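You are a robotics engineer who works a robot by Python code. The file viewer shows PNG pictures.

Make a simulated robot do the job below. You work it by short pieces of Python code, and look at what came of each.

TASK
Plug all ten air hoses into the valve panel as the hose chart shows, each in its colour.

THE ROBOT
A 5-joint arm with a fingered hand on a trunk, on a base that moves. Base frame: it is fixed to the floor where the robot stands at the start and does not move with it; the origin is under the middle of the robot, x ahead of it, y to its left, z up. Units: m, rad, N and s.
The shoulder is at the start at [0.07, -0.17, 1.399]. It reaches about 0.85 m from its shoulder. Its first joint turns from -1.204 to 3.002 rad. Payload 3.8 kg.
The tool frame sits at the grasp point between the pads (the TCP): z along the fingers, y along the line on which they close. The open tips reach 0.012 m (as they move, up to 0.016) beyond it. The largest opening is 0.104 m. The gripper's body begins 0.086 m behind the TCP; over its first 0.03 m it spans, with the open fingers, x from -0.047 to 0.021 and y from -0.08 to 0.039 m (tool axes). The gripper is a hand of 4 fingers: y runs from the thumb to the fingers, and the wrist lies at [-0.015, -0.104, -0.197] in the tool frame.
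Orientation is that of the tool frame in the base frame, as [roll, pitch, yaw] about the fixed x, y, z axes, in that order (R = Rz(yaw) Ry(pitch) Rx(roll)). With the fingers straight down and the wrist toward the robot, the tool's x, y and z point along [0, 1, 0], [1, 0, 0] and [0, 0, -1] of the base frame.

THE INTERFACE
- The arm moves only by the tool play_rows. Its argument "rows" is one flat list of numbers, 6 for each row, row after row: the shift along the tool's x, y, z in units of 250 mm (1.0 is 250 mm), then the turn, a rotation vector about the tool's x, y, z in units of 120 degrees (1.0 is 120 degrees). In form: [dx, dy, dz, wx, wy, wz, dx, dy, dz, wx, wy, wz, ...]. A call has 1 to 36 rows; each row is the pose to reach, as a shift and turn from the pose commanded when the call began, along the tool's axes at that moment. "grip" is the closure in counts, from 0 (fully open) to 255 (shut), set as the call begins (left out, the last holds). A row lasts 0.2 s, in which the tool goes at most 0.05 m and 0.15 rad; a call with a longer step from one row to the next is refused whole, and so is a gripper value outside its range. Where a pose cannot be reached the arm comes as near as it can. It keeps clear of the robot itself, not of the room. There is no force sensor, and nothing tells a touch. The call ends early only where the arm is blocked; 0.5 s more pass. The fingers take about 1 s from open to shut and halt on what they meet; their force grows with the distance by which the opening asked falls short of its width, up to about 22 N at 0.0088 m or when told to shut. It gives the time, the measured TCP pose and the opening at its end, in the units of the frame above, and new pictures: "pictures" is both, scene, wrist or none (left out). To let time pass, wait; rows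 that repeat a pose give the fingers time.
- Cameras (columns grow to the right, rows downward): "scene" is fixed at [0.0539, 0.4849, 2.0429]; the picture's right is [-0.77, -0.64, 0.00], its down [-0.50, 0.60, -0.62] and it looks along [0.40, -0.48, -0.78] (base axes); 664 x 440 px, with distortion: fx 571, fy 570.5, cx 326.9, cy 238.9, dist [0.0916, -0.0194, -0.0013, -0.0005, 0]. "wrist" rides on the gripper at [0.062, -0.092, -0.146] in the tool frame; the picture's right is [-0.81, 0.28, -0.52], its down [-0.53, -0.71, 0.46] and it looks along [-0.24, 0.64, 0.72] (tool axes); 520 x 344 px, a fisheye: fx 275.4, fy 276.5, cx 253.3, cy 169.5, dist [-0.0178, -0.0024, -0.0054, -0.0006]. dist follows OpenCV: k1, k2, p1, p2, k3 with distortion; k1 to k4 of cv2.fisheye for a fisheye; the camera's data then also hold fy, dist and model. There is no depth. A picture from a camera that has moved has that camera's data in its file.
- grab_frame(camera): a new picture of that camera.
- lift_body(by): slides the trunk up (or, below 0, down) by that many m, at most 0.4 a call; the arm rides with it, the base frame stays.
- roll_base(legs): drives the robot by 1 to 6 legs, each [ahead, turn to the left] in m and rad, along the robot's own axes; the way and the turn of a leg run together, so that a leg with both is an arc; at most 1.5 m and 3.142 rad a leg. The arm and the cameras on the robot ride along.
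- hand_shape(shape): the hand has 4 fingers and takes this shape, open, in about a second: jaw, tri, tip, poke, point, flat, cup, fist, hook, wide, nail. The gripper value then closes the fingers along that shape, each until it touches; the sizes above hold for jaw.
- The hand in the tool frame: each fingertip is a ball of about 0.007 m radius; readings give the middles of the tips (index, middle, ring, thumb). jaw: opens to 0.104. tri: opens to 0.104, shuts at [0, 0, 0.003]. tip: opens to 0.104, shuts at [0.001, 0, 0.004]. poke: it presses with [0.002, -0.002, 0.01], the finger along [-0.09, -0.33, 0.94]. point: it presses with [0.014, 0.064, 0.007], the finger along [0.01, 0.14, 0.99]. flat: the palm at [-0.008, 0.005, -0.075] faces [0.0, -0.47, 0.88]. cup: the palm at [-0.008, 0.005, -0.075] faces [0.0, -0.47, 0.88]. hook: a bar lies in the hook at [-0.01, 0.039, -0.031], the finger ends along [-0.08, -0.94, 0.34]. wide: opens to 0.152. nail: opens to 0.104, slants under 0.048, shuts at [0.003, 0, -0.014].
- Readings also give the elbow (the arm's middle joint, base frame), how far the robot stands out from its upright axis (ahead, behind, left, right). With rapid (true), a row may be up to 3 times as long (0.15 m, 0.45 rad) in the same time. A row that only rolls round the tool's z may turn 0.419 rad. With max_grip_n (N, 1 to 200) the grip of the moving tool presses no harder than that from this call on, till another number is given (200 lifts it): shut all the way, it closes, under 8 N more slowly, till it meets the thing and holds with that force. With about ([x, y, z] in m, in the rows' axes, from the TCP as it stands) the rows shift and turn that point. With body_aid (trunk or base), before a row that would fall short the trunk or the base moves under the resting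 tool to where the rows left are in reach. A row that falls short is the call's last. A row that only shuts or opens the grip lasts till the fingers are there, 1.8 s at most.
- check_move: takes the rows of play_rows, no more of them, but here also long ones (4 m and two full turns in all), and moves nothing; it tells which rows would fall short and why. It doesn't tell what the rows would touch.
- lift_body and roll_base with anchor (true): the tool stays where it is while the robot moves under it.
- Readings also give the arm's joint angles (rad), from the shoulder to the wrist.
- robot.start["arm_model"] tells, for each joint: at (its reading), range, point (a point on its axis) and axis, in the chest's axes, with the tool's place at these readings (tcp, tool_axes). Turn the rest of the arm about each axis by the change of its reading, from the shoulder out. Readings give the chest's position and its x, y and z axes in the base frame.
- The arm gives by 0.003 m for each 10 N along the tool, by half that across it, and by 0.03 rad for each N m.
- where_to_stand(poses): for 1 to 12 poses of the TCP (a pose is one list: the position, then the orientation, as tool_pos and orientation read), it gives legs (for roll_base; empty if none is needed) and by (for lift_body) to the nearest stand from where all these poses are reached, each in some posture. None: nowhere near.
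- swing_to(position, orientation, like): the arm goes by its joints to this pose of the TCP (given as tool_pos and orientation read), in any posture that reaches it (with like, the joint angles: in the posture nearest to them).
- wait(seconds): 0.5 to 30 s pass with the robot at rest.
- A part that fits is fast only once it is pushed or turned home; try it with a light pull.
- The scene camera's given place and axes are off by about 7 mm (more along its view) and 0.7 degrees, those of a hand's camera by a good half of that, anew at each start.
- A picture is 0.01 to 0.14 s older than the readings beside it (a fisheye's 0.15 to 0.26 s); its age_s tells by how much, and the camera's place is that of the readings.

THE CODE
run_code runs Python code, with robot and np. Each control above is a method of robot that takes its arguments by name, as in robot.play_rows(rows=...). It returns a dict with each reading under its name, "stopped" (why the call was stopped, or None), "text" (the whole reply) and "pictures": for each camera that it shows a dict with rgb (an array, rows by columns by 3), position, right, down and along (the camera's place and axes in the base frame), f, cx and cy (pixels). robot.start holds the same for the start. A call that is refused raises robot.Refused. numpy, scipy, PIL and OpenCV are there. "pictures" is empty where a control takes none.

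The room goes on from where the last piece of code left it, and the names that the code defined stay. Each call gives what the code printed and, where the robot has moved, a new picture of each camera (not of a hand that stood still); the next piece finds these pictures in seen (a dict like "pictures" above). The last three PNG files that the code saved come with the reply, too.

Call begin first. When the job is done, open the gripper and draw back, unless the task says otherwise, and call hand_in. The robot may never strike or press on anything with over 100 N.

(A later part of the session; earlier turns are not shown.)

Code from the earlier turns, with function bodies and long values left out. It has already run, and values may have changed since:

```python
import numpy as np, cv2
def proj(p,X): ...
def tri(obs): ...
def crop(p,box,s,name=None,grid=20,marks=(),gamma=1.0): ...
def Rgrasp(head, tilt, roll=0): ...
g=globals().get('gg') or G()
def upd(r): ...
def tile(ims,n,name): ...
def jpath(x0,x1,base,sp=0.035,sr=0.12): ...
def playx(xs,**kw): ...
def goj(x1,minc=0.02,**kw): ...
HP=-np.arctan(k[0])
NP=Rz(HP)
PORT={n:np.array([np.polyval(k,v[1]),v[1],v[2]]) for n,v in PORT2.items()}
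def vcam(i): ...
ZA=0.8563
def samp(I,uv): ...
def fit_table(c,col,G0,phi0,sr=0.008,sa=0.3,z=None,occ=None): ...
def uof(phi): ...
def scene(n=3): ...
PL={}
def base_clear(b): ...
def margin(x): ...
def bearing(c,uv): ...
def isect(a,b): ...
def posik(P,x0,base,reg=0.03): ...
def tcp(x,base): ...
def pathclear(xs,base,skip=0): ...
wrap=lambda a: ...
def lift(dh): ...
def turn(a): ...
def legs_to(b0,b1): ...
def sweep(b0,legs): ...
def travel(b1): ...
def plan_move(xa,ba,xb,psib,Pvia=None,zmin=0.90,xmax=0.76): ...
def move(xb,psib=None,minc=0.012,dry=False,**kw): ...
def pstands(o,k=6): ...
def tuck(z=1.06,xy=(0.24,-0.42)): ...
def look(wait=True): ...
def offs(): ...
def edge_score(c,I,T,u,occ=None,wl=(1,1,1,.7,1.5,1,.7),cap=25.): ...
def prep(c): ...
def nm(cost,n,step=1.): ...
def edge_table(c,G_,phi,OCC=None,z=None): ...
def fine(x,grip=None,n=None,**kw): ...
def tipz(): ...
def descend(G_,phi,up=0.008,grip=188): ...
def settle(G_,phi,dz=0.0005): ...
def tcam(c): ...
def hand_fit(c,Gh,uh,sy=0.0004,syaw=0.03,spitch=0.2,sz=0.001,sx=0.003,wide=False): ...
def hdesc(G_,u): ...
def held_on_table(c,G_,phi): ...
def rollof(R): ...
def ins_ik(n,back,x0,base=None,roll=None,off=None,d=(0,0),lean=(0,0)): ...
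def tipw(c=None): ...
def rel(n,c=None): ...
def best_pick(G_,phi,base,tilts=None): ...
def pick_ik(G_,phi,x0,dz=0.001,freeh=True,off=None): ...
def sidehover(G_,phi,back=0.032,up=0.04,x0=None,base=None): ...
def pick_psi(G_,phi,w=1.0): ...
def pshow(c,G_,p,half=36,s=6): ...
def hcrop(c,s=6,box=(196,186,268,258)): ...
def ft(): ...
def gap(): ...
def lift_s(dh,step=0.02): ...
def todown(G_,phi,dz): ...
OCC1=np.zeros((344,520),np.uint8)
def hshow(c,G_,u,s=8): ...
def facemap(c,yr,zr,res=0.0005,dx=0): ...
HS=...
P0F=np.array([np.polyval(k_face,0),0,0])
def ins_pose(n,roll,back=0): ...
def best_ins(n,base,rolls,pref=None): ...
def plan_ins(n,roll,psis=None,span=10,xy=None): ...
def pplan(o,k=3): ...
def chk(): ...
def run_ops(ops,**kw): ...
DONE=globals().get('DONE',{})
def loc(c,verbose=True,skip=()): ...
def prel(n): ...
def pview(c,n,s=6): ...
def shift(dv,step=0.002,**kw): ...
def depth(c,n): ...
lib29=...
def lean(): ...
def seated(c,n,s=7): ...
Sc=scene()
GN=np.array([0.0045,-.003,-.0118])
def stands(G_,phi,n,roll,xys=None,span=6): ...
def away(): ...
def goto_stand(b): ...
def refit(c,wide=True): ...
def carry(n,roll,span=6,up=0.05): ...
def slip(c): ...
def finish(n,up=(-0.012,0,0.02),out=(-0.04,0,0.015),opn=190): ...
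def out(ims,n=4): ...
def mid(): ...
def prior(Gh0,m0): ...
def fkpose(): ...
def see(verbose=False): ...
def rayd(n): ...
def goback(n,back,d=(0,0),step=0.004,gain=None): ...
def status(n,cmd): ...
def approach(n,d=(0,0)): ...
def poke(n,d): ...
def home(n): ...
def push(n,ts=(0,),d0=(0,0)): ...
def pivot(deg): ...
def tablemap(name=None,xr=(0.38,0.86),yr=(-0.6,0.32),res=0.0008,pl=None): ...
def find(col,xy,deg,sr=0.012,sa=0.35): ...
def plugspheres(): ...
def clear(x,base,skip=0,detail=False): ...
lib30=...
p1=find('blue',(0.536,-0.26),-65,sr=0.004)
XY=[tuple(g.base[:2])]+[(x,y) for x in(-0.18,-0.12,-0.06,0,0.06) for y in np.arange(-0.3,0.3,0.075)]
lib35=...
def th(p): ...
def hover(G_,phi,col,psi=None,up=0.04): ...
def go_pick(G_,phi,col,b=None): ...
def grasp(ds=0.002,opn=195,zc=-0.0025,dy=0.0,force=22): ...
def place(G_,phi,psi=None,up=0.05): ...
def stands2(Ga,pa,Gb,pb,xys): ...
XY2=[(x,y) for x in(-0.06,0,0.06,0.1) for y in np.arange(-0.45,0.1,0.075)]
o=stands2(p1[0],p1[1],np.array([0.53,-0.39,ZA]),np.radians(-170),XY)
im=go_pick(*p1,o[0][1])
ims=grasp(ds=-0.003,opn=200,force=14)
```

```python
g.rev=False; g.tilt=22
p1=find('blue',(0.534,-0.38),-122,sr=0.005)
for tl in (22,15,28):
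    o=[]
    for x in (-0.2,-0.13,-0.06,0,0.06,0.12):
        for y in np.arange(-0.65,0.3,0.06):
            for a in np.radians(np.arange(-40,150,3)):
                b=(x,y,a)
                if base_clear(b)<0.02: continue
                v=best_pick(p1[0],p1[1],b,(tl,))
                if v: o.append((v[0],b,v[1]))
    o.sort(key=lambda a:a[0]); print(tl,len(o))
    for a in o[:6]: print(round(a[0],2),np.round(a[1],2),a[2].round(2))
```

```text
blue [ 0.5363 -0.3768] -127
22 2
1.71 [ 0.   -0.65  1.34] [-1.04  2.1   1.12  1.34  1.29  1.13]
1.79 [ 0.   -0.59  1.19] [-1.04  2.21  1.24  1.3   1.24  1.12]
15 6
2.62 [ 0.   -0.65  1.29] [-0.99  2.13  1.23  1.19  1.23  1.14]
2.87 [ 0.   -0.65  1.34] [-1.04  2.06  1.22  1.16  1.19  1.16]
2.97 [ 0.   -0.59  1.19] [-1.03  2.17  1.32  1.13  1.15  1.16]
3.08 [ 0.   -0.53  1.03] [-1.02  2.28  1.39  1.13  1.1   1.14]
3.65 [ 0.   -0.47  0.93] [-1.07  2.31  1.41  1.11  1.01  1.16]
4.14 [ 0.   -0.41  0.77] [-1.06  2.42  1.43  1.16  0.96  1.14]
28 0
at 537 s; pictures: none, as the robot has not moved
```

```python
def good(x,hmax=1.47): return margin(x)>0.07 and 1.0<x[5]<hmax and x[2]>0.45 and abs(x[1])>0.2
for tl in (22,18):
    o=[]
    for x in (-0.06,0,0.06,0.12):
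        for y in np.arange(-0.47,0.3,0.06):
            for a in np.radians(np.arange(-40,150,2)):
                b=(x,y,a)
                if base_clear(b)<0.02: continue
                v=best_pick(p1[0],p1[1],b,(tl,))
                if v: o.append((v[0],b,v[1]))
    o.sort(key=lambda a:a[0]); print(tl,len(o))
    for a in o[:8]: print(round(a[0],2),np.round(a[1],2),a[2].round(2),clear(a[2],a[1],4).round(3),base_clear(a[1]).round(3))
S=scene(); crop(S,(380,100,664,440),2.5,'p.png',gamma=.7,marks=[(*proj(S,g.chest+g.cax@np.array([a,b,z])),'red') for a in(-.15,.2) for b in (-.16,.16) for z in (-.3,-.2,0)])
```

```text
22 6
2.13 [-0.06 -0.47  0.91] [-1.01  2.4   1.02  1.64  1.15  1.03] 0.035 0.1
2.23 [ 0.   -0.47  0.87] [-1.    2.43  1.35  1.33  1.15  1.1 ] 0.035 0.045
2.39 [-0.06 -0.47  0.94] [-1.08  2.35  1.03  1.57  1.11  1.08] 0.033 0.109
2.4 [ 0.   -0.47  0.91] [-1.06  2.38  1.34  1.28  1.11  1.12] 0.032 0.053
2.55 [ 0.   -0.47  0.84] [-0.89  2.48  1.36  1.42  1.2   1.04] 0.034 0.037
3.21 [-0.06 -0.41  0.77] [-1.01  2.49  1.02  1.68  1.09  1.02] 0.034 0.103
18 10
2.75 [-0.06 -0.47  0.91] [-1.01  2.38  1.09  1.52  1.1   1.06] 0.037 0.1
2.77 [ 0.   -0.47  0.87] [-0.99  2.4   1.4   1.24  1.09  1.11] 0.037 0.045
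3.0 [-0.06 -0.47  0.94] [-1.07  2.33  1.08  1.47  1.06  1.1 ] 0.037 0.109
3.04 [ 0.   -0.47  0.84] [-0.9   2.45  1.41  1.31  1.14  1.06] 0.036 0.037
3.05 [ 0.   -0.47  0.91] [-1.05  2.36  1.38  1.19  1.06  1.14] 0.036 0.053
3.61 [-0.06 -0.41  0.8 ] [-1.08  2.41  1.09  1.5   1.    1.08] 0.037 0.112
3.64 [-0.06 -0.41  0.77] [-1.    2.47  1.09  1.58  1.04  1.04] 0.036 0.103
3.69 [ 0.   -0.41  0.77] [-1.07  2.44  1.39  1.22  0.99  1.14] 0.036 0.061
at 537 s; pictures: p.png
```

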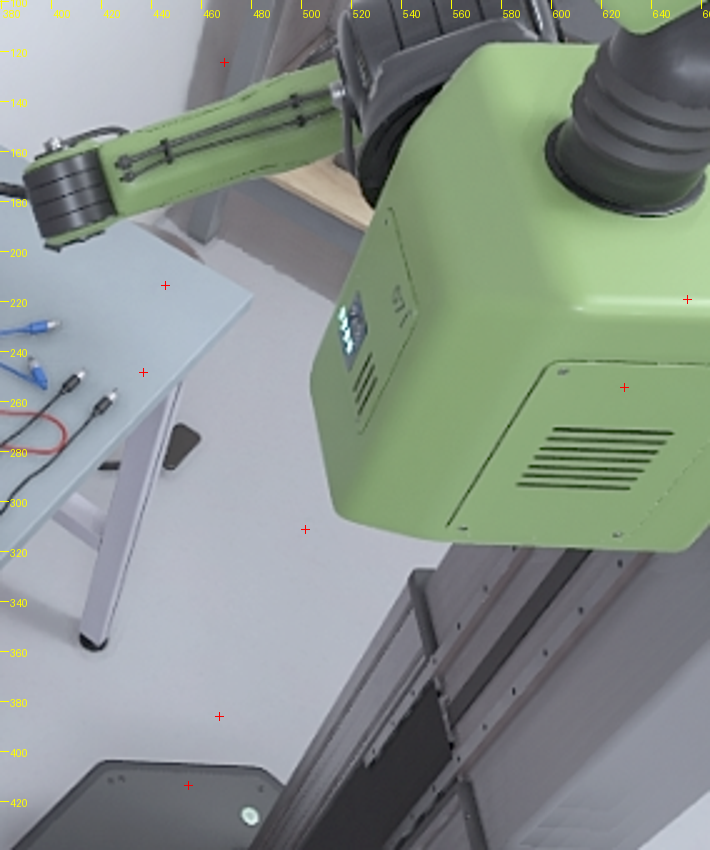

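```python
lib35+="\ndef good(x,hmax=1.47): return margin(x)>0.07 and 1.02<x[5]<hmax and x[2]>0.45 and abs(x[1])>0.2\n"; open('lib35.py','w').write(lib35); exec(lib35)
lib30=lib30.replace("np.radians(np.arange(0,125,4))]; bs=[b for b in bs if base_clear(b)>0.02]\n        pk=","np.radians(np.arange(0,125,2.5))]; bs=[b for b in bs if base_clear(b)>0.02]\n        pk=")
def reload_():
    for i in (30,31,35): exec(globals()['lib%d'%i],globals())
open('lib30.py','w').write(lib30); reload_()
o=stands(p1[0],p1[1],'PALA',-6,[(x,y) for x in (-0.04,-0.02,0,0.015) for y in (-0.45,-0.48,-0.51)]); pstands(o,4)
```

```text
4.8 [ 0.   -0.51  0.96] 1.35 [-0.98  2.38  1.33  1.33  1.2   1.09] [ 0.53  0.92  0.66 -1.74  2.33  1.3 ] -6
4.81 [ 0.02 -0.51  0.96] 1.31 [-0.98  2.38  1.4   1.26  1.2   1.1 ] [ 0.49  0.89  0.81 -1.84  2.35  1.3 ] -6
4.94 [ 0.02 -0.48  0.92] 1.27 [-1.04  2.39  1.41  1.23  1.13  1.13] [ 0.45  0.86  0.81 -1.78  2.36  1.32] -6
5.09 [ 0.02 -0.45  0.83] 1.22 [-1.01  2.45  1.43  1.26  1.12  1.11] [ 0.42  0.84  0.82 -1.74  2.36  1.34] -6
at 537 s; pictures: none, as the robot has not moved
```

```python
lib36=r'''
def status(n,cmd):
    c=see(); e,a=rel(n); L=lean()-g.l0; vis=(NP.T@(c['position']-PORT[n]))[0]<0.003
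    s,y=slip(c) if vis else (0.0011*L,0)
    print('cmd %.1f hand %s %s %.1f side %.1f depth %.1f lean %.1f gap %.1f'%(cmd*1000,(e*1000).round(1),'slip' if vis else 'est',s*1000,y*1000,(e[0]-s)*1000,L,gap()*1000)); return c,e[0]-s,s
def poke(n,d):
    g.l0=lean(); goback(n,0.002,d,step=.002); shift((0.0058,0,0)); g.cmd=0.0038; c,dep,s=status(n,g.cmd); L=lean()-g.l0
    return c,(dep>0.0016 and L<0.9) or dep>0.0026
def home(n):
    for st_ in (0.003,0.003,0.003,0.002,0.002,0.002,0.002,0.002):
        shift((st_,0,0)); g.cmd+=st_; c,dep,s=status(n,g.cmd); L=lean()-g.l0
        if g.cmd<0.0071 and dep<0.0024: print('NOT ENTERED'); return c,None
        if dep>0.0074 and L>1.8: return c,True
        if s>0.008 or L>4.8 or gap()<0.016: break
    print('NO CLICK'); return c,False
def push(n,ts=(0,-0.0016,0.0016,-0.003,0.003),d0=(0.0002,0.0004)):
    ims=[]
    for t in ts:
        d=np.array(d0)+rayd(n)*t
        if ims: goback(n,0.004,d,gain=1); see()
        c,ok=poke(n,d); ims.append(pview(c,n,3.5))
        if ok:
            c,ok=home(n)
            if ok is not None: ims.append(pview(c,n,3.5)); return ims[-2:],ok
        print('not entered at',t); shift((-g.cmd-0.004,0,0)); c=see(); chk(); refit(c,False)
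    return ims[-2:],False
def finish(n,up=(-0.012,0,0.02),outv=(-0.04,0,0.015),opn=205):
    b=(lean()-g.l0+0.6)*0.0028; shift((-b,0,0)); g.cmd-=b; c,dep,s=status(n,g.cmd)
    if lean()-g.l0<-0.3: shift((-(lean()-g.l0)*0.002,0,0))
    g.hold=False; upd(robot.play_rows(rows=[0]*6*2,grip=opn)); t=np.degrees(np.arctan2(g.uh[2],g.uh[0]))
    if t<19: pivot(22-t)
    c=see(); im=seated(c,n,4)
    if g.dep<0.0072: print('NOT SEATED'); return [im]
    shift(up,step=.005); shift(outv,step=.01); DONE[n]=g.pk[2]; c=see(True)
    return [im,seated(c,n,4)]
'''
lib29=lib29.replace("d=ds[int(np.argmax(sc))];","d=g.dep=ds[int(np.argmax(sc))];"); open('lib29.py','w').write(lib29); exec(lib29)
open('lib36.py','w').write(lib36)
def reload_():
    for i in (30,31,35,36): exec(globals()['lib%d'%i],globals())
reload_()
ims=[go_pick(*p1,(0.0,-0.5,0.94))]; ims+=grasp(); out(ims)
```

```text
move alalalalalla clear 0.075 box [ 0.49 -0.55  0.94] [ 0.56 -0.35  1.09]
plug [ 0.5376 -0.3784  0.8563] -124.6 moved [ 1.3 -1.5  0. ]
refit [0.9 0.  0. ] -0.7
down [-0.  -0.1  0.   0.3  2.2  0.1] [0.8574, 0.859]
down2 [0.8585, 0.86]
Traceback (most recent call last):
  File "code83", line 43, in <module>
    ims=[go_pick(*p1,(0.0,-0.5,0.94))]; ims+=grasp(); out(ims)
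                                             ~~~~~^^
Exception: tips not down
at 570 s; pictures: scene, wrist, o17.png
```

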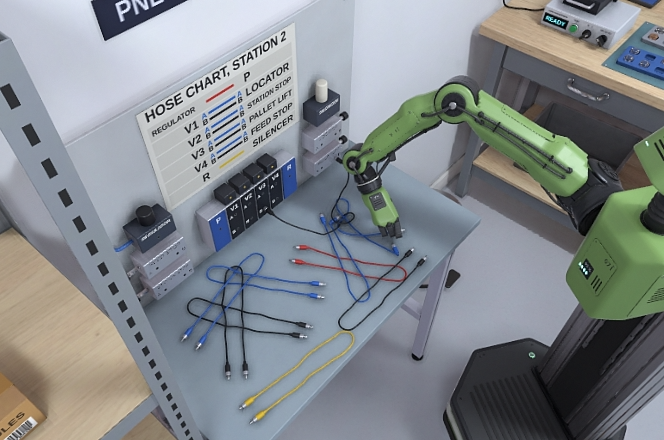

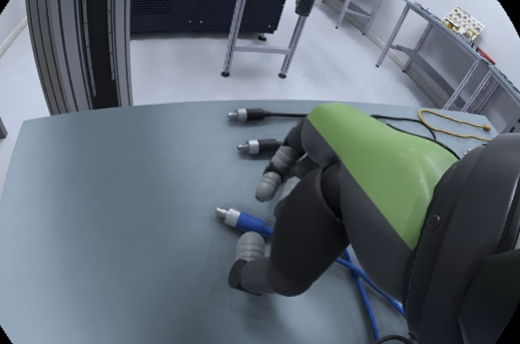

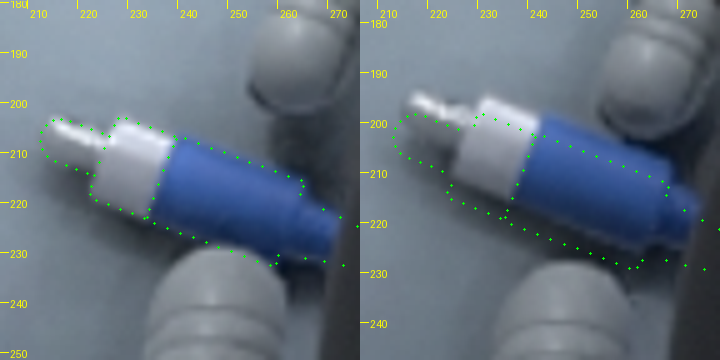

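```python
lib35=lib35.replace("if 0.858<np.mean(tipz())<0.861:","if 0.8586<np.mean(tipz())<0.862:").replace("if np.mean(tipz())>0.8588 or max(tipz())>0.8602:","if np.mean(tipz())>0.8602 or max(tipz())>0.8618:")
lib35+=r'''
def rehover():
    G_,phi,col=g.pk; P=tcp(g.x,g.base)
    if P[2]<0.89: lift(min(0.896-P[2],1.487-g.x[5]))
    goj(sidehover(G_,th(phi),back=0.036),0.005); c=look()
    G1,p1=fit_table(c,col,G_,phi,sr=0.006,occ=OCC1); G2,p2=edge_table(c,G1,p1,OCC1); print('plug',G2,np.degrees(p2).round(1),'moved',((G2-G_)*1000).round(1)); g.pk=(G2,p2,col); return pshow(c,G2,p2,s=5)
'''
open('lib35.py','w').write(lib35); reload_()
ims=[rehover()]; ims+=grasp(); out(ims)
```

```text
plug [ 0.5363 -0.3768  0.8563] -126.3 moved [-1.3  1.6  0. ]
refit [-1.6 -0.4  0. ] -0.7
trunk fix [-0.  -0.1  0.   0.3  2.6  0.1] -0.0133
down [-0.  -0.   0.   0.   0.3  0. ] [0.8577, 0.8586]
shut idx [  3.7   8.9 -15.5] th [  4.  -12.6 -16.1] gap 21.5 G [  2.2  -3.3 -14.2] tilt 21.4 yaw -0.8 tip [26.4 -3.7 -4.7]
priors [  2.2  -2.7 -13.3] [  2.2  -2.3 -12.2]
up idx [  3.8   9.  -13.8] th [  3.9 -11.4 -15.9] gap 20.5 G [  2.2  -2.4 -11.8] tilt 24.2 yaw -1.0 tip [25.9 -2.8 -1.1]
at 585 s; pictures: scene, wrist, o18.png
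```

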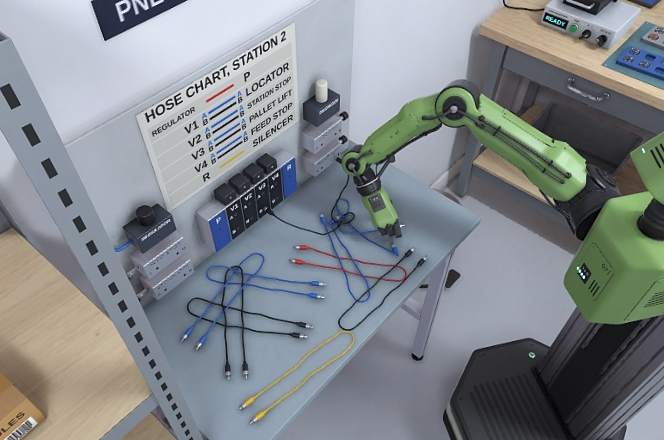

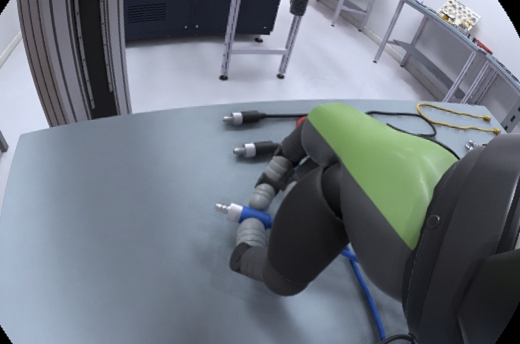

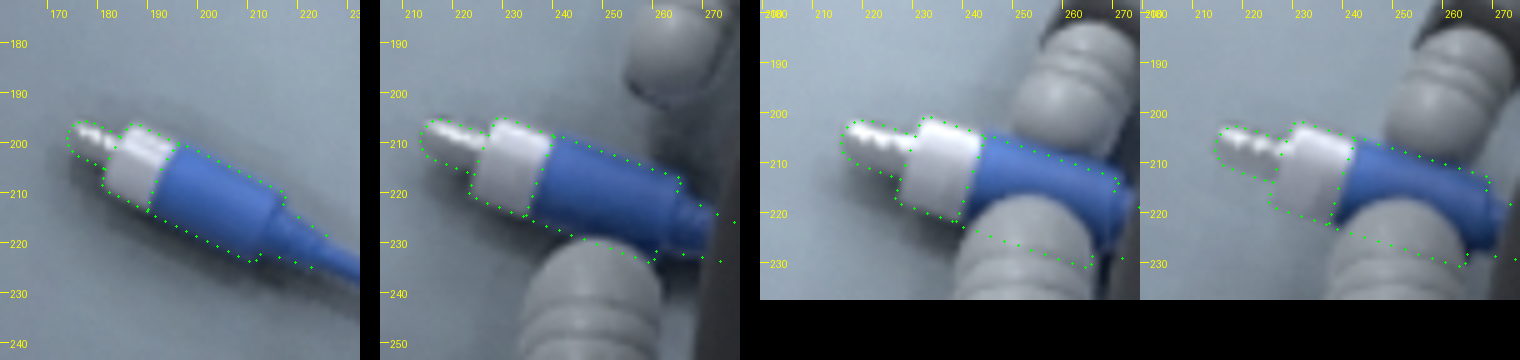

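```python
n='PALA'; ims=carry(n,-6); ims+=approach(n); out(ims)
```

```text
1.7 1.36 [ 0.4115  0.8766  0.6548 -1.6258  2.4986  1.3466] (-12, -6.0, -3.8, 0.015)
move latlatlatlatltalta clear 0.032 box [ 0.54 -0.42  0.89] [ 0.72 -0.33  0.96]
loc ['LOCA', 'LOCB', 'PALA'] shift [-0.2 -0.4  0.3] res [0. 0. 0.]
hand G [  2.2  -2.8 -11.4] tilt 20.5 yaw 0.1 tip [26.6 -2.8 -2.3]
tip mm [-49.7  -1.5  -0.6] axis deg [-0.2  3.8] idx [  4.    8.5 -13.9] th [  2.6 -11.7 -15.2] gap 20.3
final roll -3.3 clear 0.015 err 0.00
loc ['LOCA', 'LOCB', 'PALA'] shift [-0.2 -0.2 -0.2] res [0.1 0.2 0.1]
hand G [  2.1  -2.4 -11.6] tilt 21.1 yaw -0.8 tip [26.4 -2.7 -2.2]
tip mm [-27.5  -0.5  -0.1] axis deg [ 0.5 -0.7] idx [  4.4   7.6 -13.9] th [  2.6 -11.7 -15.2] gap 19.4
loc ['LOCA', 'LOCB', 'PALA'] shift [ 0.1 -0.5  0.1] res [0.1 0.1 0. ]
hand G [  2.2  -2.6 -11.9] tilt 21.1 yaw -0.8 tip [26.5 -3.  -2.6]
tip mm [-14.3  -0.    0.5] axis deg [ 0.1 -0. ] idx [  4.4   7.6 -13.9] th [  2.6 -11.7 -15.2] gap 19.4
loc ['LOCA'] shift [ 0.  -0.   0.1] res [0.]
tip mm [-3.9 -0.3 -1.1] axis deg [ 0.  -0.1] idx [  4.4   7.6 -13.9] th [  2.6 -11.7 -15.2] gap 19.4
at 621 s; pictures: scene, wrist, o19.png
```

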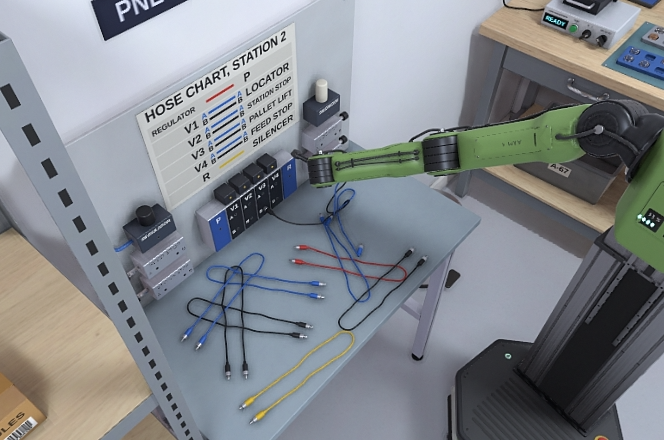

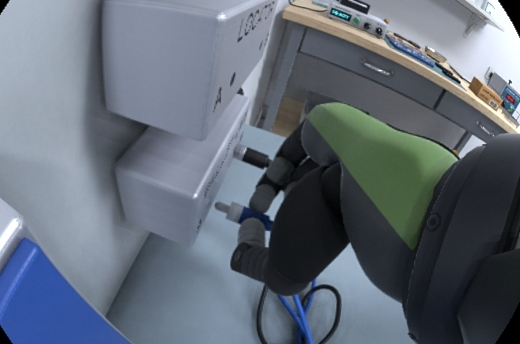

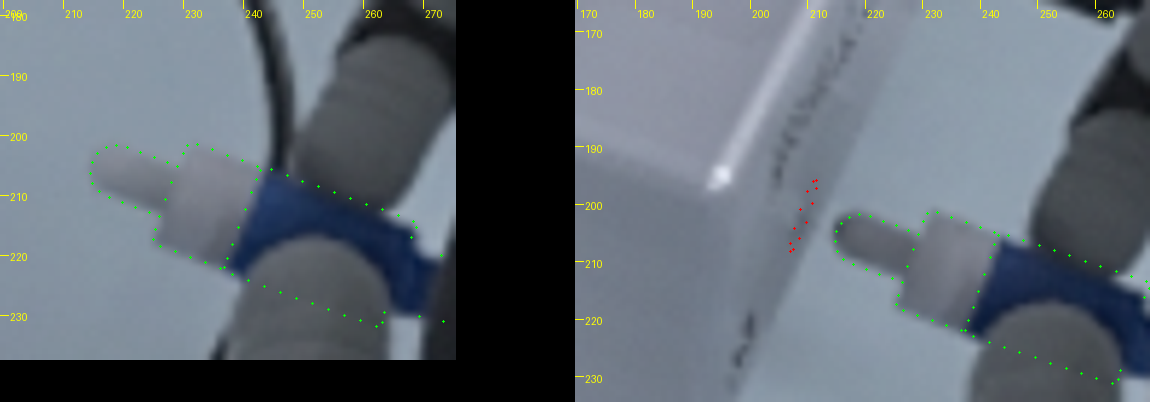

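```python
ims,ok=push(n)
if ok: ims+=finish(n)
out(ims)
```

```text
cmd 3.8 hand [3.1 1.8 0.3] slip 1.3 side -1.0 depth 1.9 lean 0.2 gap 21.2
cmd 6.8 hand [5.8 0.2 0.7] slip 2.5 side -1.5 depth 3.3 lean 0.1 gap 19.8
cmd 9.8 hand [6.5 1.3 1. ] slip 2.3 side -2.0 depth 4.2 lean 1.3 gap 20.3
cmd 12.8 hand [8.3 0.9 0.3] slip 3.8 side -1.5 depth 4.5 lean 1.9 gap 21.1
cmd 14.8 hand [8.9 0.9 0.8] slip 4.0 side -1.5 depth 4.9 lean 2.4 gap 20.7
cmd 16.8 hand [11.4  0.9  1.1] slip 4.0 side -1.5 depth 7.4 lean 2.0 gap 21.4
cmd 18.8 hand [12.5  1.2  1.2] slip 4.0 side -1.5 depth 8.5 lean 2.8 gap 21.4
cmd 9.3 hand [10.3  0.5  0.7] slip 1.3 side -2.5 depth 9.0 lean -0.7 gap 20.3
PALA depth 8.8 mm
loc ['LOCA', 'LOCB', 'R'] shift [-0.3 -0.   0.2] res [0.1 0.1 0. ]
PALA depth 8.8 mm
at 638 s; pictures: scene, wrist, o20.png
```

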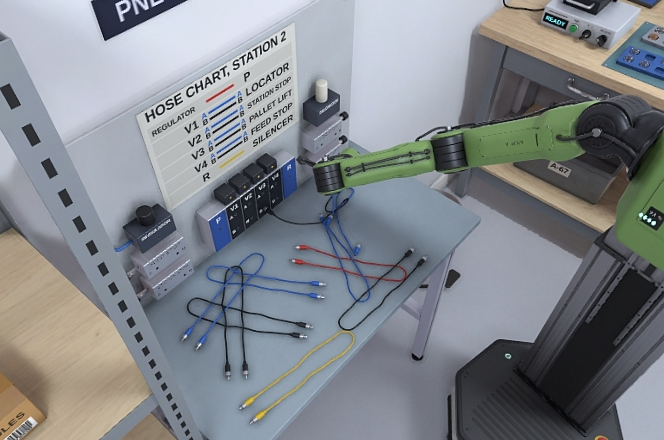

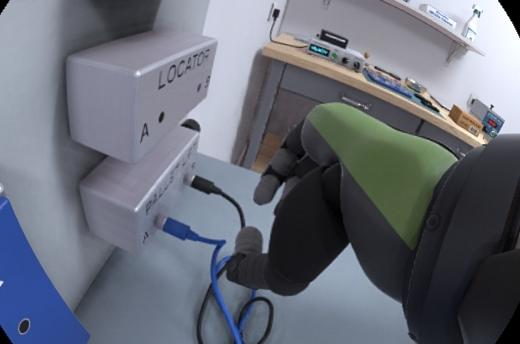

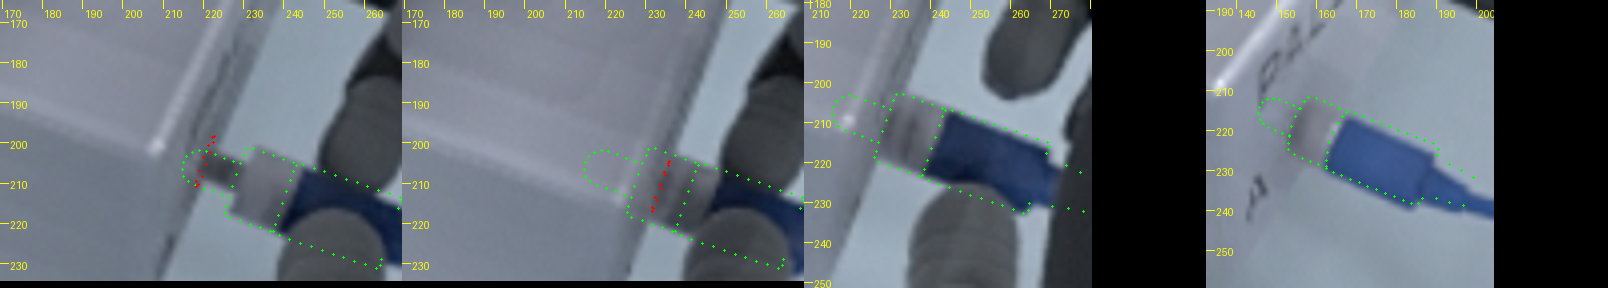

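```python
g.sp,g.sr=0.04,0.13; away(); lift(max(0,1.40-g.x[5])); tuck(); tablemap()
XY=[(x,y) for x in(-0.06,0,0.05,0.09) for y in np.arange(-0.38,0.3,0.075)]
for k,n_,r_ in (('kA1','STAB',0),('kA2','STAB',0),('kB1','STAB',0),('kB2','V2B',-10),('kA2','V2B',-10)):
    print(k,n_); pstands(stands(*PL[k][:2],n_,r_,XY),2)
```

```text
kA1 STAB
kA2 STAB
kB1 STAB
kB2 V2B
3.33 [ 0.05 -0.08  0.83] 1.09 [-0.87  2.21  1.72  0.84  1.47  1.14] [ 0.22  0.82  1.03 -1.76  2.37  1.38] -10
3.36 [ 0.  -0.   0.7] 1.0 [-0.86  2.28  1.5   1.13  1.42  1.09] [ 0.33  0.92  0.96 -1.7   2.18  1.32] -10
kA2 V2B
3.35 [0.05 0.22 1.31] 0.7 [-0.85  0.79  0.98  0.61  1.35  1.44] [ 0.22  0.9   0.97 -1.4   2.07  1.36] -10
3.46 [ 0.05 -0.23  1.22] 1.35 [-0.77  2.26  1.87 -0.2   2.77  1.1 ] [ 0.38  0.83  0.71 -1.74  2.45  1.38] -10
at 645 s; pictures: scene, wrist, o21.png
```

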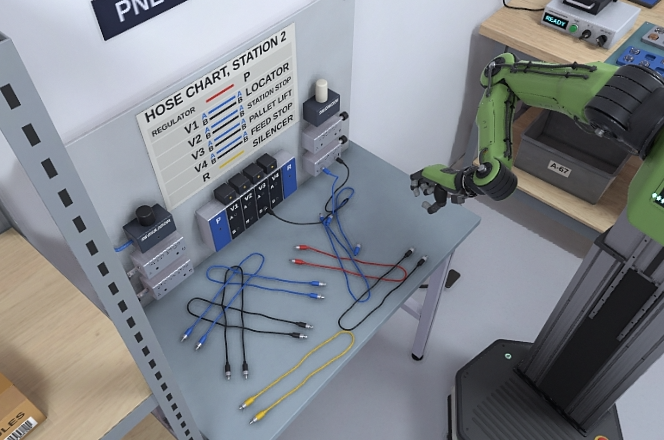

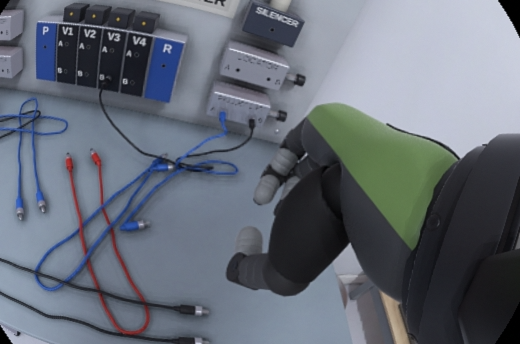

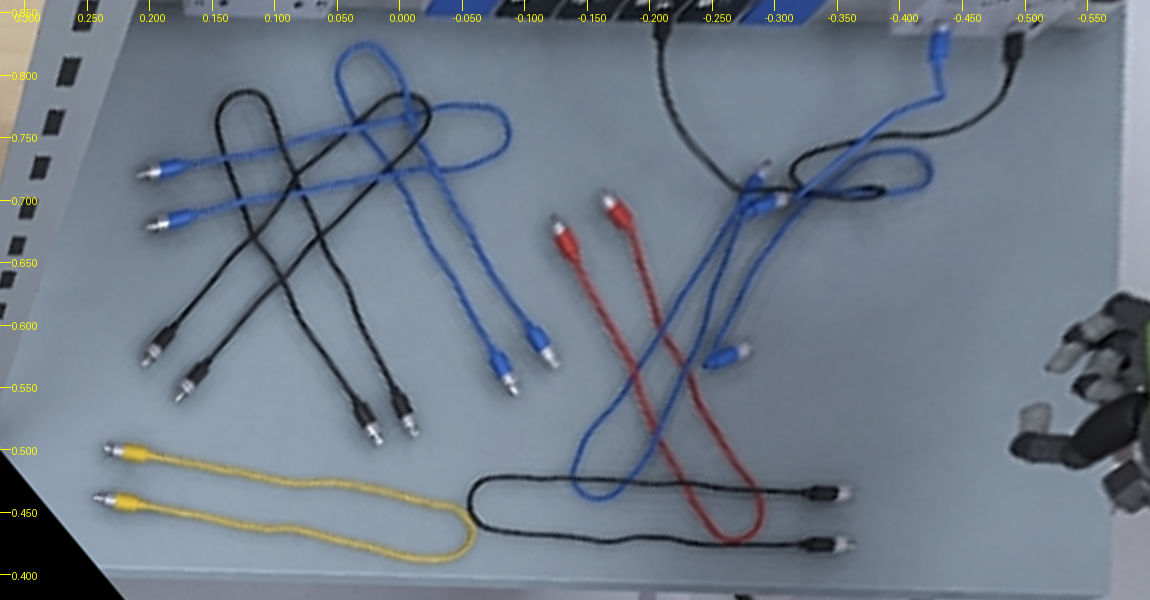

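```python
tile([crop(vcam(12),(0,0,160,200),5,grid=10),crop(vcam(9),(40,0,200,200),5,grid=10)],2,'p.png')
for a,b in [((56,122),(73,90)),((98,178),(92,150))]:
    X,e=tri([(vcam(12),a),(vcam(9),b)]); print(NP.T@(X-P0F),e)
X,e=tri([(vcam(12),(22,49)),(Sc,(115.5,250))]); print(NP.T@(X-P0F),e)
X,e=tri([(vcam(12),(33,39)),(Sc,(131,242.5))]); print(NP.T@(X-P0F),e)
```

```text
[0.0234 0.2239 1.0186] [array([-0.2,  0.5]), array([ 0.3, -0.3])]
[0.023  0.2247 0.934 ] [array([ 0.2, -0.5]), array([-0.3,  0.3])]
[0.0293 0.2156 1.1044] [array([-0.3,  0.7]), array([ 0. , -0.3])]
[0.0171 0.1871 1.1065] [array([ 1.5, -3.4]), array([-0.3,  1.5])]
at 645 s; pictures: p.png
```

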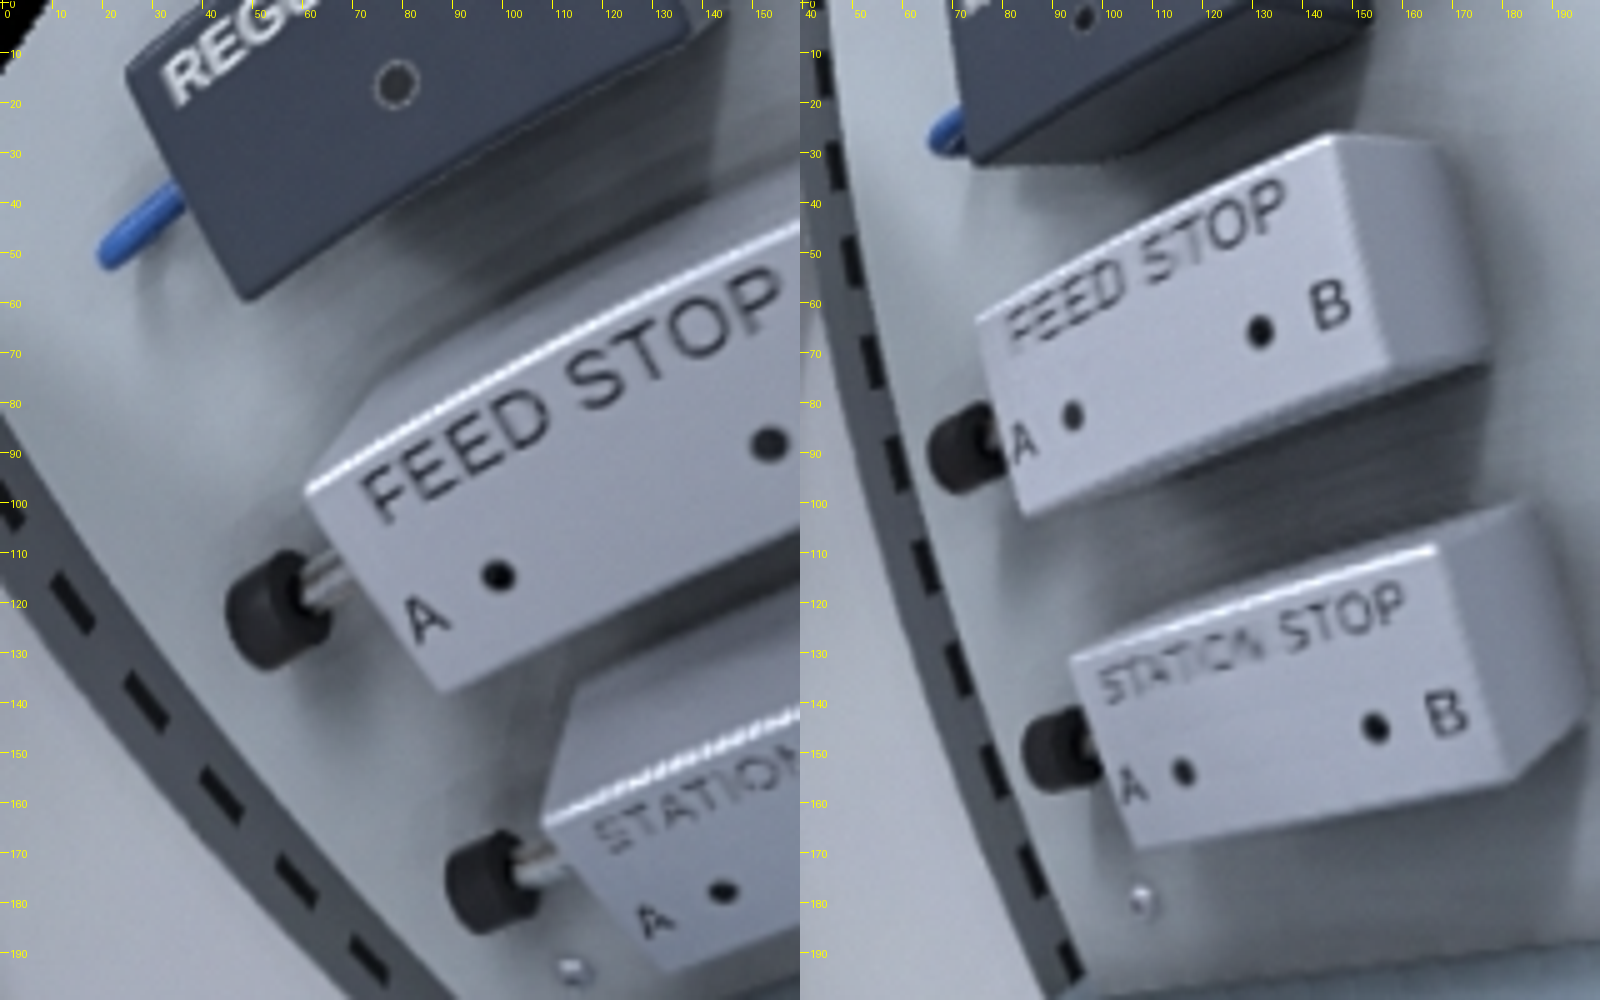

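```python
BOX=[((0,-.282,.914),(.1,.012,1.042)),((.006,-.224,1.04),(.1,-.048,1.064)),((0,.078,.908),(.1,.19,1.048)),((0,.088,1.04),(.1,.18,1.133)),((.008,.115,1.13),(.1,.155,1.165)),
 ((.012,.18,1.007),(.04,.233,1.03)),((.012,.18,.922),(.04,.233,.945)),((.018,.18,1.099),(.1,.222,1.111)),
 ((0,-.462,.908),(.1,-.35,1.048)),((0,-.452,1.04),(.1,-.36,1.133)),((.01,-.425,1.13),(.1,-.385,1.195)),((.01,-.505,.92),(.1,-.45,1.04)),((.054,-3,0),(1,3,3))]
BLO=np.array([b[0] for b in BOX]); BHI=np.array([b[1] for b in BOX])
def handclear(n,roll,tilt,done,dep=0.013):
    R=Rgrasp(HP,np.radians(tilt),np.radians(roll)); p=PORT[n]-NP[:,0]*(0.026-dep)-R@GN; P=HS[:,:3]@R.T+p
    Q=(P-P0F)@NP; dd=np.maximum(BLO[None]-Q[:,None],Q[:,None]-BHI[None]); db=(np.linalg.norm(np.maximum(dd,0),axis=2)+np.minimum(dd.max(2),0)).min(1)-HS[:,3]
    S_=np.array([PORT[m]-NP[:,0]*s for m in done for s in(.006,.014,.022,.031,.045,.06)]); r=np.tile([.006,.006,.006,.004,.002,.002],len(done))
    dp=((np.linalg.norm(P[:,None]-S_[None],axis=2)-r[None]).min(1)-HS[:,3]).min()
    return db[-1],dp
order=['STAB','V2B','STAA','V1B','LOCB','V4B','FEEDB','V3A','V2A','V1A','LOCA','V4A','FEEDA','P','REG','R','SIL']; done=list(DONE); rolls=range(-40,61,10)
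print(' '*9,' '.join('%7d'%r for r in rolls))
for n_ in order:
    for t in (14,22): print('%-6s %d'%(n_,t),' '.join('%3d/%-3d'%tuple(np.clip(np.array(handclear(n_,r,t,done))*1000,-99,99)) for r in rolls))
    done.append(n_)
```

```text
-40     -30     -20     -10       0      10      20      30      40      50      60
STAB   14  22/99   10/99   -4/99    9/99   -1/99  -29/99  -31/99  -31/99  -13/99   17/99   22/99 
STAB   22  34/99   18/99    8/99   19/99    1/99  -10/99  -10/99  -10/99   -6/99   20/99   24/99 
V2B    14  -2/25    9/21    0/16   13/10   22/5    22/0    22/0    22/-6   22/-5   22/1    15/1  
V2B    22   0/25   11/21    3/15   17/10   26/5    29/1    38/-2   41/-7   39/-4   32/2    20/-1 
STAA   14  22/34   22/29   22/23   22/18   17/13  -10/7   -13/-2  -31/-10 -31/-7  -31/-4   -9/-8 
STAA   22  43/34   43/28   43/23   42/18   26/13    8/6     0/-3  -10/-11 -10/-6  -10/-4   -3/-8 
V1B    14 -31/25  -31/21  -14/16   12/10   22/5    22/0    22/-1   22/-6   22/-4   22/1    15/1  
V1B    22 -10/25  -10/21   -7/15   14/10   37/5    43/1    40/-2   41/-7   39/-4   32/2    20/-1 
LOCB   14   4/64   22/68   22/71   22/72   16/74   -4/72  -21/70  -18/67   13/65   22/60   22/54 
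LOCB   22   7/63   35/68   43/70   28/72   19/74    5/72    0/69    0/67   20/65   43/59   43/54 
V4B    14 -31/-12 -31/-4  -25/1    -8/2    10/5    22/9    22/14   22/19   22/25   22/29   22/31 
V4B    22 -10/-12 -10/-5   -4/1     1/2    16/5    29/9    38/14   41/19   40/24   43/29   40/31 
FEEDB  14  22/64   21/68    7/71   14/72   16/74    0/72    1/70    5/67   21/65   22/60   22/54 
FEEDB  22  42/63   31/68   20/71   25/72   19/74    8/72   10/70   13/67   27/65   43/60   43/54 
V3A    14 -10/32   18/36   22/40   22/42   22/43   22/42   22/40   22/36   22/31   22/23   22/14 
V3A    22  -4/32   21/36   36/40   43/42   43/43   43/42   43/39   43/36   43/31   43/22   43/14 
V2A    14  -1/11   19/21   22/16   22/10   22/5    22/0    22/-1   22/-6   22/-4   22/1    22/1  
V2A    22   0/19   20/21   37/15   43/10   43/5    43/1    43/-2   43/-7   43/-4   43/2    43/-1 
V1A    14 -31/7   -26/21   -8/16   13/10   22/5    22/1    22/-1   22/-6   22/-5   22/1    22/1  
V1A    22 -10/10  -10/21   -4/15   14/10   42/5    43/1    43/-2   43/-7   43/-4   43/2    43/-1 
LOCA   14 -17/34   11/29   22/23   22/18   22/13   22/7    21/-1  -10/-10 -21/-7  -11/-3   17/-8 
LOCA   22  -3/34   17/28   42/23   43/18   43/13   43/6    25/-2    2/-11   0/-6    2/-4   20/-8 
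V4A    14 -10/-12  -3/-4   22/1    22/2    22/5    22/9    22/14   22/19   22/25   22/29   22/27 
V4A    22  -4/-12   4/-5   27/1    43/2    43/5    43/9    43/14   43/19   43/24   43/29   43/27 
FEEDA  14  22/35   22/29   22/23   22/18   22/13   22/7    22/-2    7/-10   3/-7   -1/-4   17/-8 
FEEDA  22  43/34   43/29   43/23   43/18   43/13   43/6    31/-3   14/-11  11/-6    7/-4   20/-8 
P      14 -26/-8  -31/12  -31/13  -31/8    -9/5    22/-3   22/-11  22/-6   22/-1   22/-3   22/-7 
P      22 -10/-6  -10/11  -10/13  -10/8    -3/3    24/-4   43/-12  43/-6   43/-1   43/-3   43/-12
REG    14  22/59   22/64   22/69   22/74   22/75   22/72   22/70   22/65   22/59   22/54   22/48 
REG    22  43/59   43/63   43/69   43/74   43/74   43/72   43/70   43/65   43/59   43/54   43/47 
R      14 -25/-18 -13/-13  12/-5   22/3    22/7    22/9    22/13   22/18   22/23   22/28    0/25 
R      22  -9/-14  -1/-12  18/-5   40/2    43/7    43/9    43/13   43/17   43/22   32/27    2/29 
SIL    14  22/59   22/64   22/69   22/74   22/75   22/72   22/70   22/65   22/59   22/54   22/48 
SIL    22  43/58   43/63   43/68   43/73   43/74   43/72   43/69   43/65   43/59   43/54   43/47
at 645 s; pictures: none, as the robot has not moved
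```

```python
tile([crop(vcam(11),(0,170,230,344),5,gamma=.7,grid=0),crop(vcam(4),(0,130,230,304),5,gamma=.7,grid=0)],1,'p.png')
```

```text
at 645 s; pictures: p.png
```

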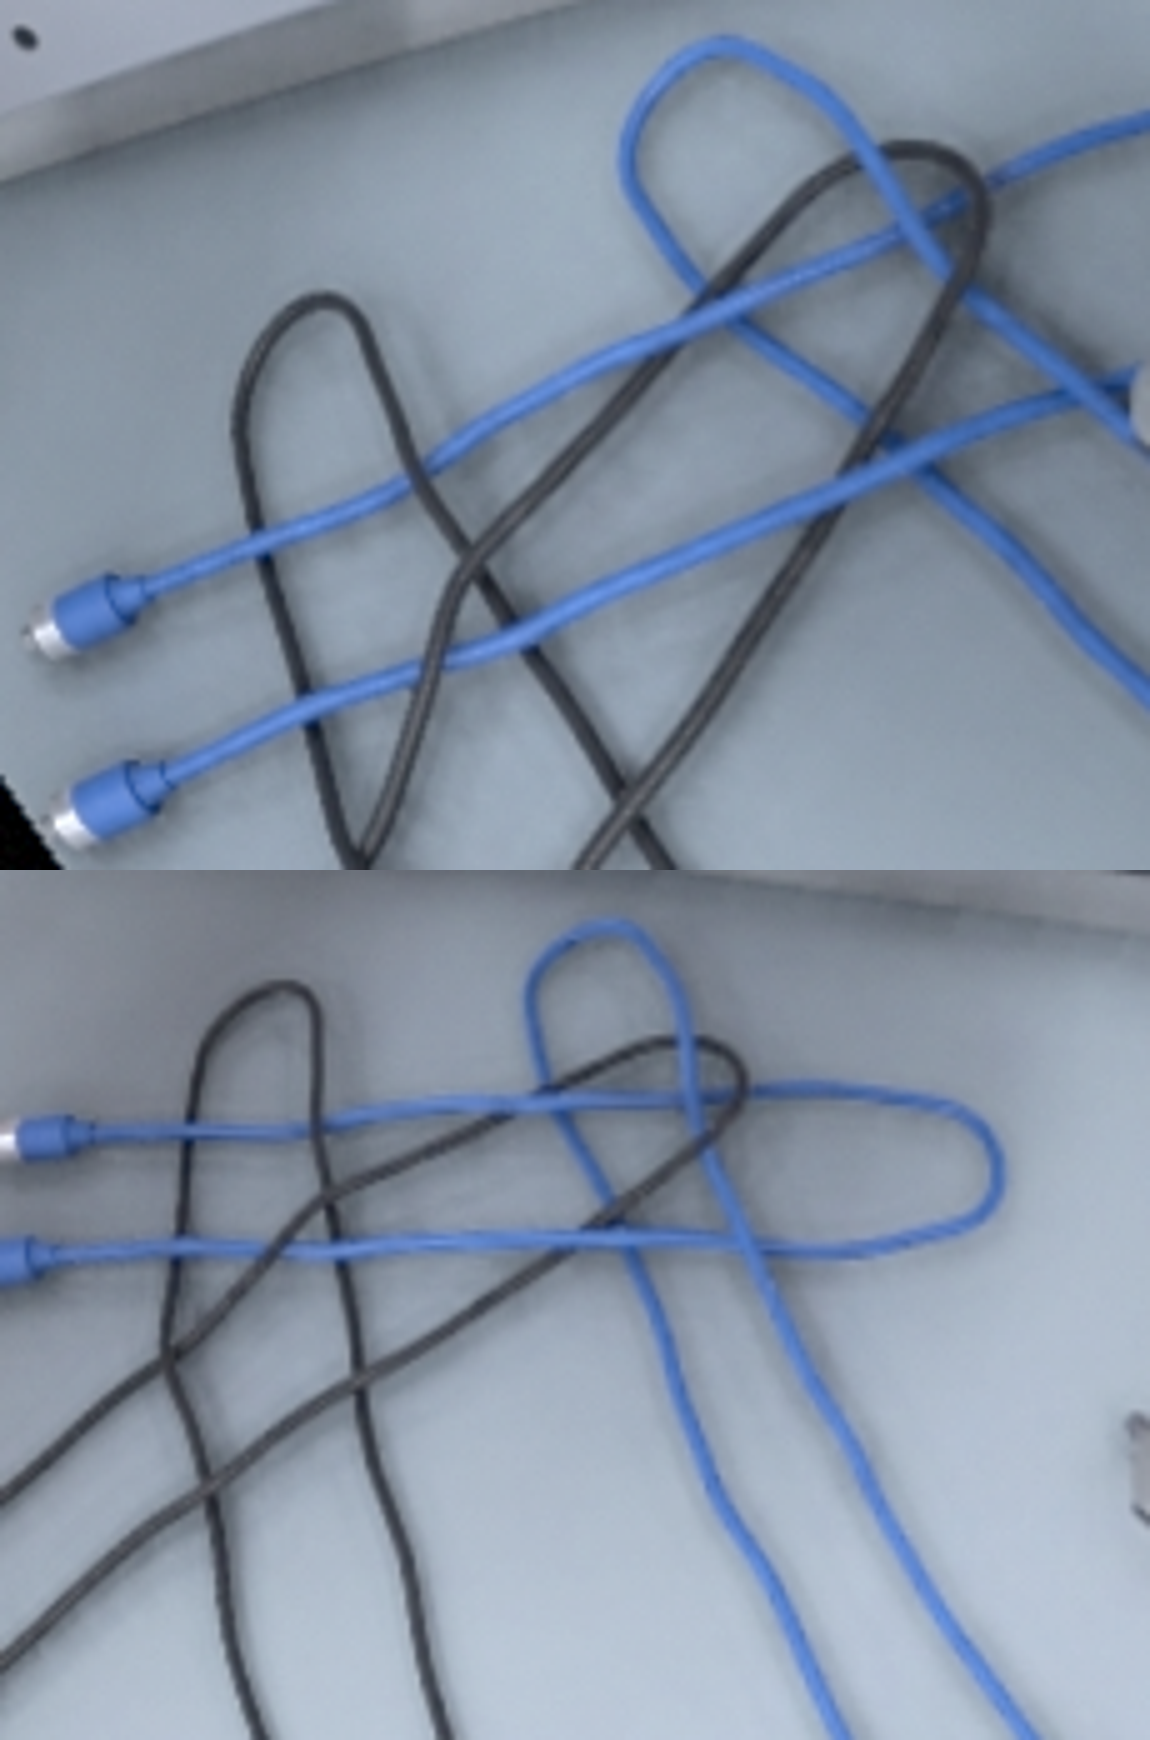

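```python
pk=find('blue',PL['bL2'][0],104,sr=0.004); o=stands(*pk[:2],'STAA',-8,XY); pstands(o,5)
pstands(stands(*PL['kA2'][:2],'STAB',-11,XY,span=2),3)
```

```text
blue [0.685  0.1776] 106
3.4 [ 0.09 -0.    1.31] 1.31 [-0.73  1.13  1.65 -0.49  2.12  1.34] [ 0.41  0.71  0.77 -1.7   2.54  1.4 ] -2
3.63 [ 0.09 -0.08  1.48] 1.44 [-0.71  1.09  1.54 -0.5   2.21  1.36] [ 0.54  0.77  0.61 -1.71  2.54  1.37] -2
3.75 [ 0.05 -0.    1.4 ] 1.31 [-0.69  1.05  1.37 -0.28  2.1   1.38] [ 0.51  0.81  0.78 -1.78  2.42  1.33] -2
3.76 [0.   0.3  0.44] 0.87 [-0.69  2.23  1.56  0.28  2.6   1.04] [ 0.48  0.87  0.98 -1.67  2.07  1.28] -2
4.04 [ 0.05 -0.08  1.57] 1.48 [-0.65  1.01  1.23 -0.29  2.17  1.39] [ 0.63  0.89  0.53 -1.72  2.43  1.31] -2
3.05 [0.   0.3  1.22] 0.92 [-0.9   0.93  0.83  0.84  1.43  1.39] [ 0.33  0.95  0.93 -1.61  2.1   1.29] -11
3.23 [0.   0.22 1.35] 1.05 [-0.83  0.84  0.8   0.76  1.44  1.42] [ 0.32  0.92  0.82 -1.6   2.21  1.32] -11
3.27 [0.   0.15 1.44] 1.13 [-0.77  0.81  0.83  0.64  1.47  1.44] [ 0.36  0.93  0.84 -1.7   2.23  1.3 ] -11
at 645 s; pictures: none, as the robot has not moved
```

```python
ims=[go_pick(*pk,o[0][1])]; ims+=grasp(); out(ims)
```

```text
move latlattal clear 0.062 box [0.57 0.13 0.95] [0.7  0.15 1.08]
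plug [0.6851 0.1766 0.8563] 104.1 moved [ 0.1 -1.   0. ]
refit [0.1 0.7 0. ] 1.0
down [-0.  -0.   0.  -0.1 -0.7 -0. ] [0.8576, 0.8595]
shut idx [  4.2   8.5 -14.5] th [  3.8 -13.5 -15.8] gap 22.0 G [  3.8  -2.6 -12.8] tilt 22.3 yaw -1.4 tip [27.9 -3.2 -2.9]
priors [  3.2  -2.  -12.2] [  3.2  -3.1 -11.8]
up idx [  4.4   9.2 -14.2] th [  2.4 -13.1 -14.9] gap 22.4 G [  3.9  -2.4 -11.8] tilt 24.6 yaw -4.4 tip [27.5 -4.4 -0.9]
at 670 s; pictures: scene, wrist, o22.png
```

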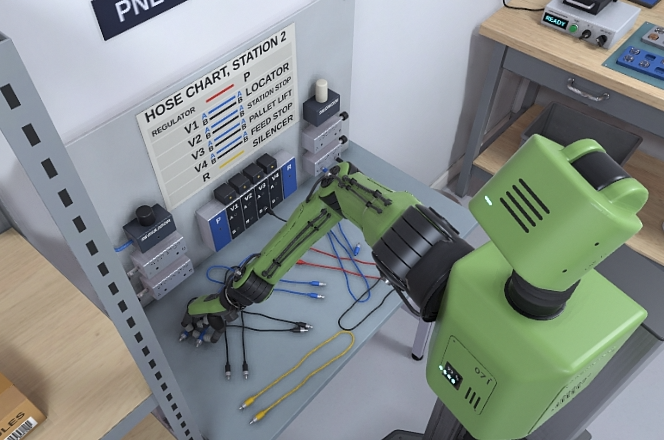

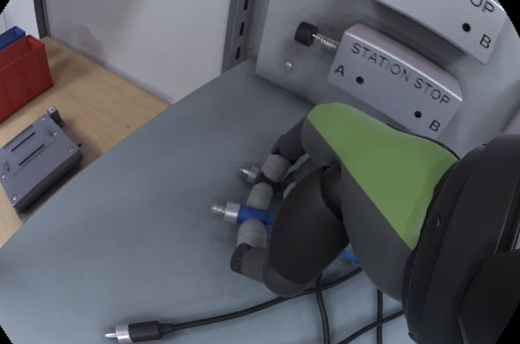

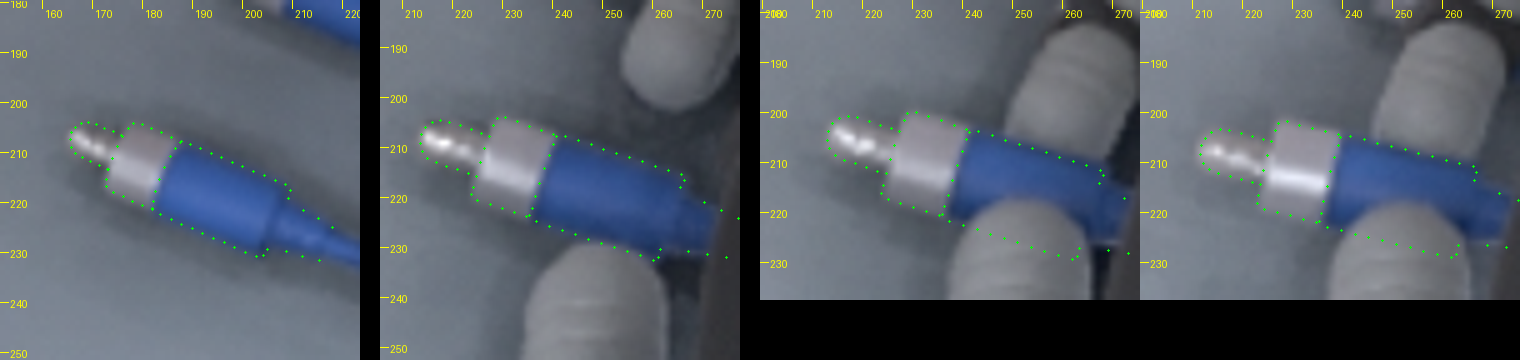

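```python
n='STAA'; ims=carry(n,-3,span=3); ims+=approach(n); out(ims)
```

```text
1.34 1.4 [ 0.3565  0.7175  0.6489 -1.605   2.7387  1.4308] (-7, -3.0, -1.5, 0.008)
Traceback (most recent call last):
  File "code93", line 2, in <module>
    n='STAA'; ims=carry(n,-3,span=3); ims+=approach(n); out(ims)
                  ~~~~~^^^^^^^^^^^^^
Exception: no path -0.007918181574328179 [0.6078 0.1572 0.9283] [0.7324 0.1841 0.9979]
at 671 s; pictures: scene, wrist
```

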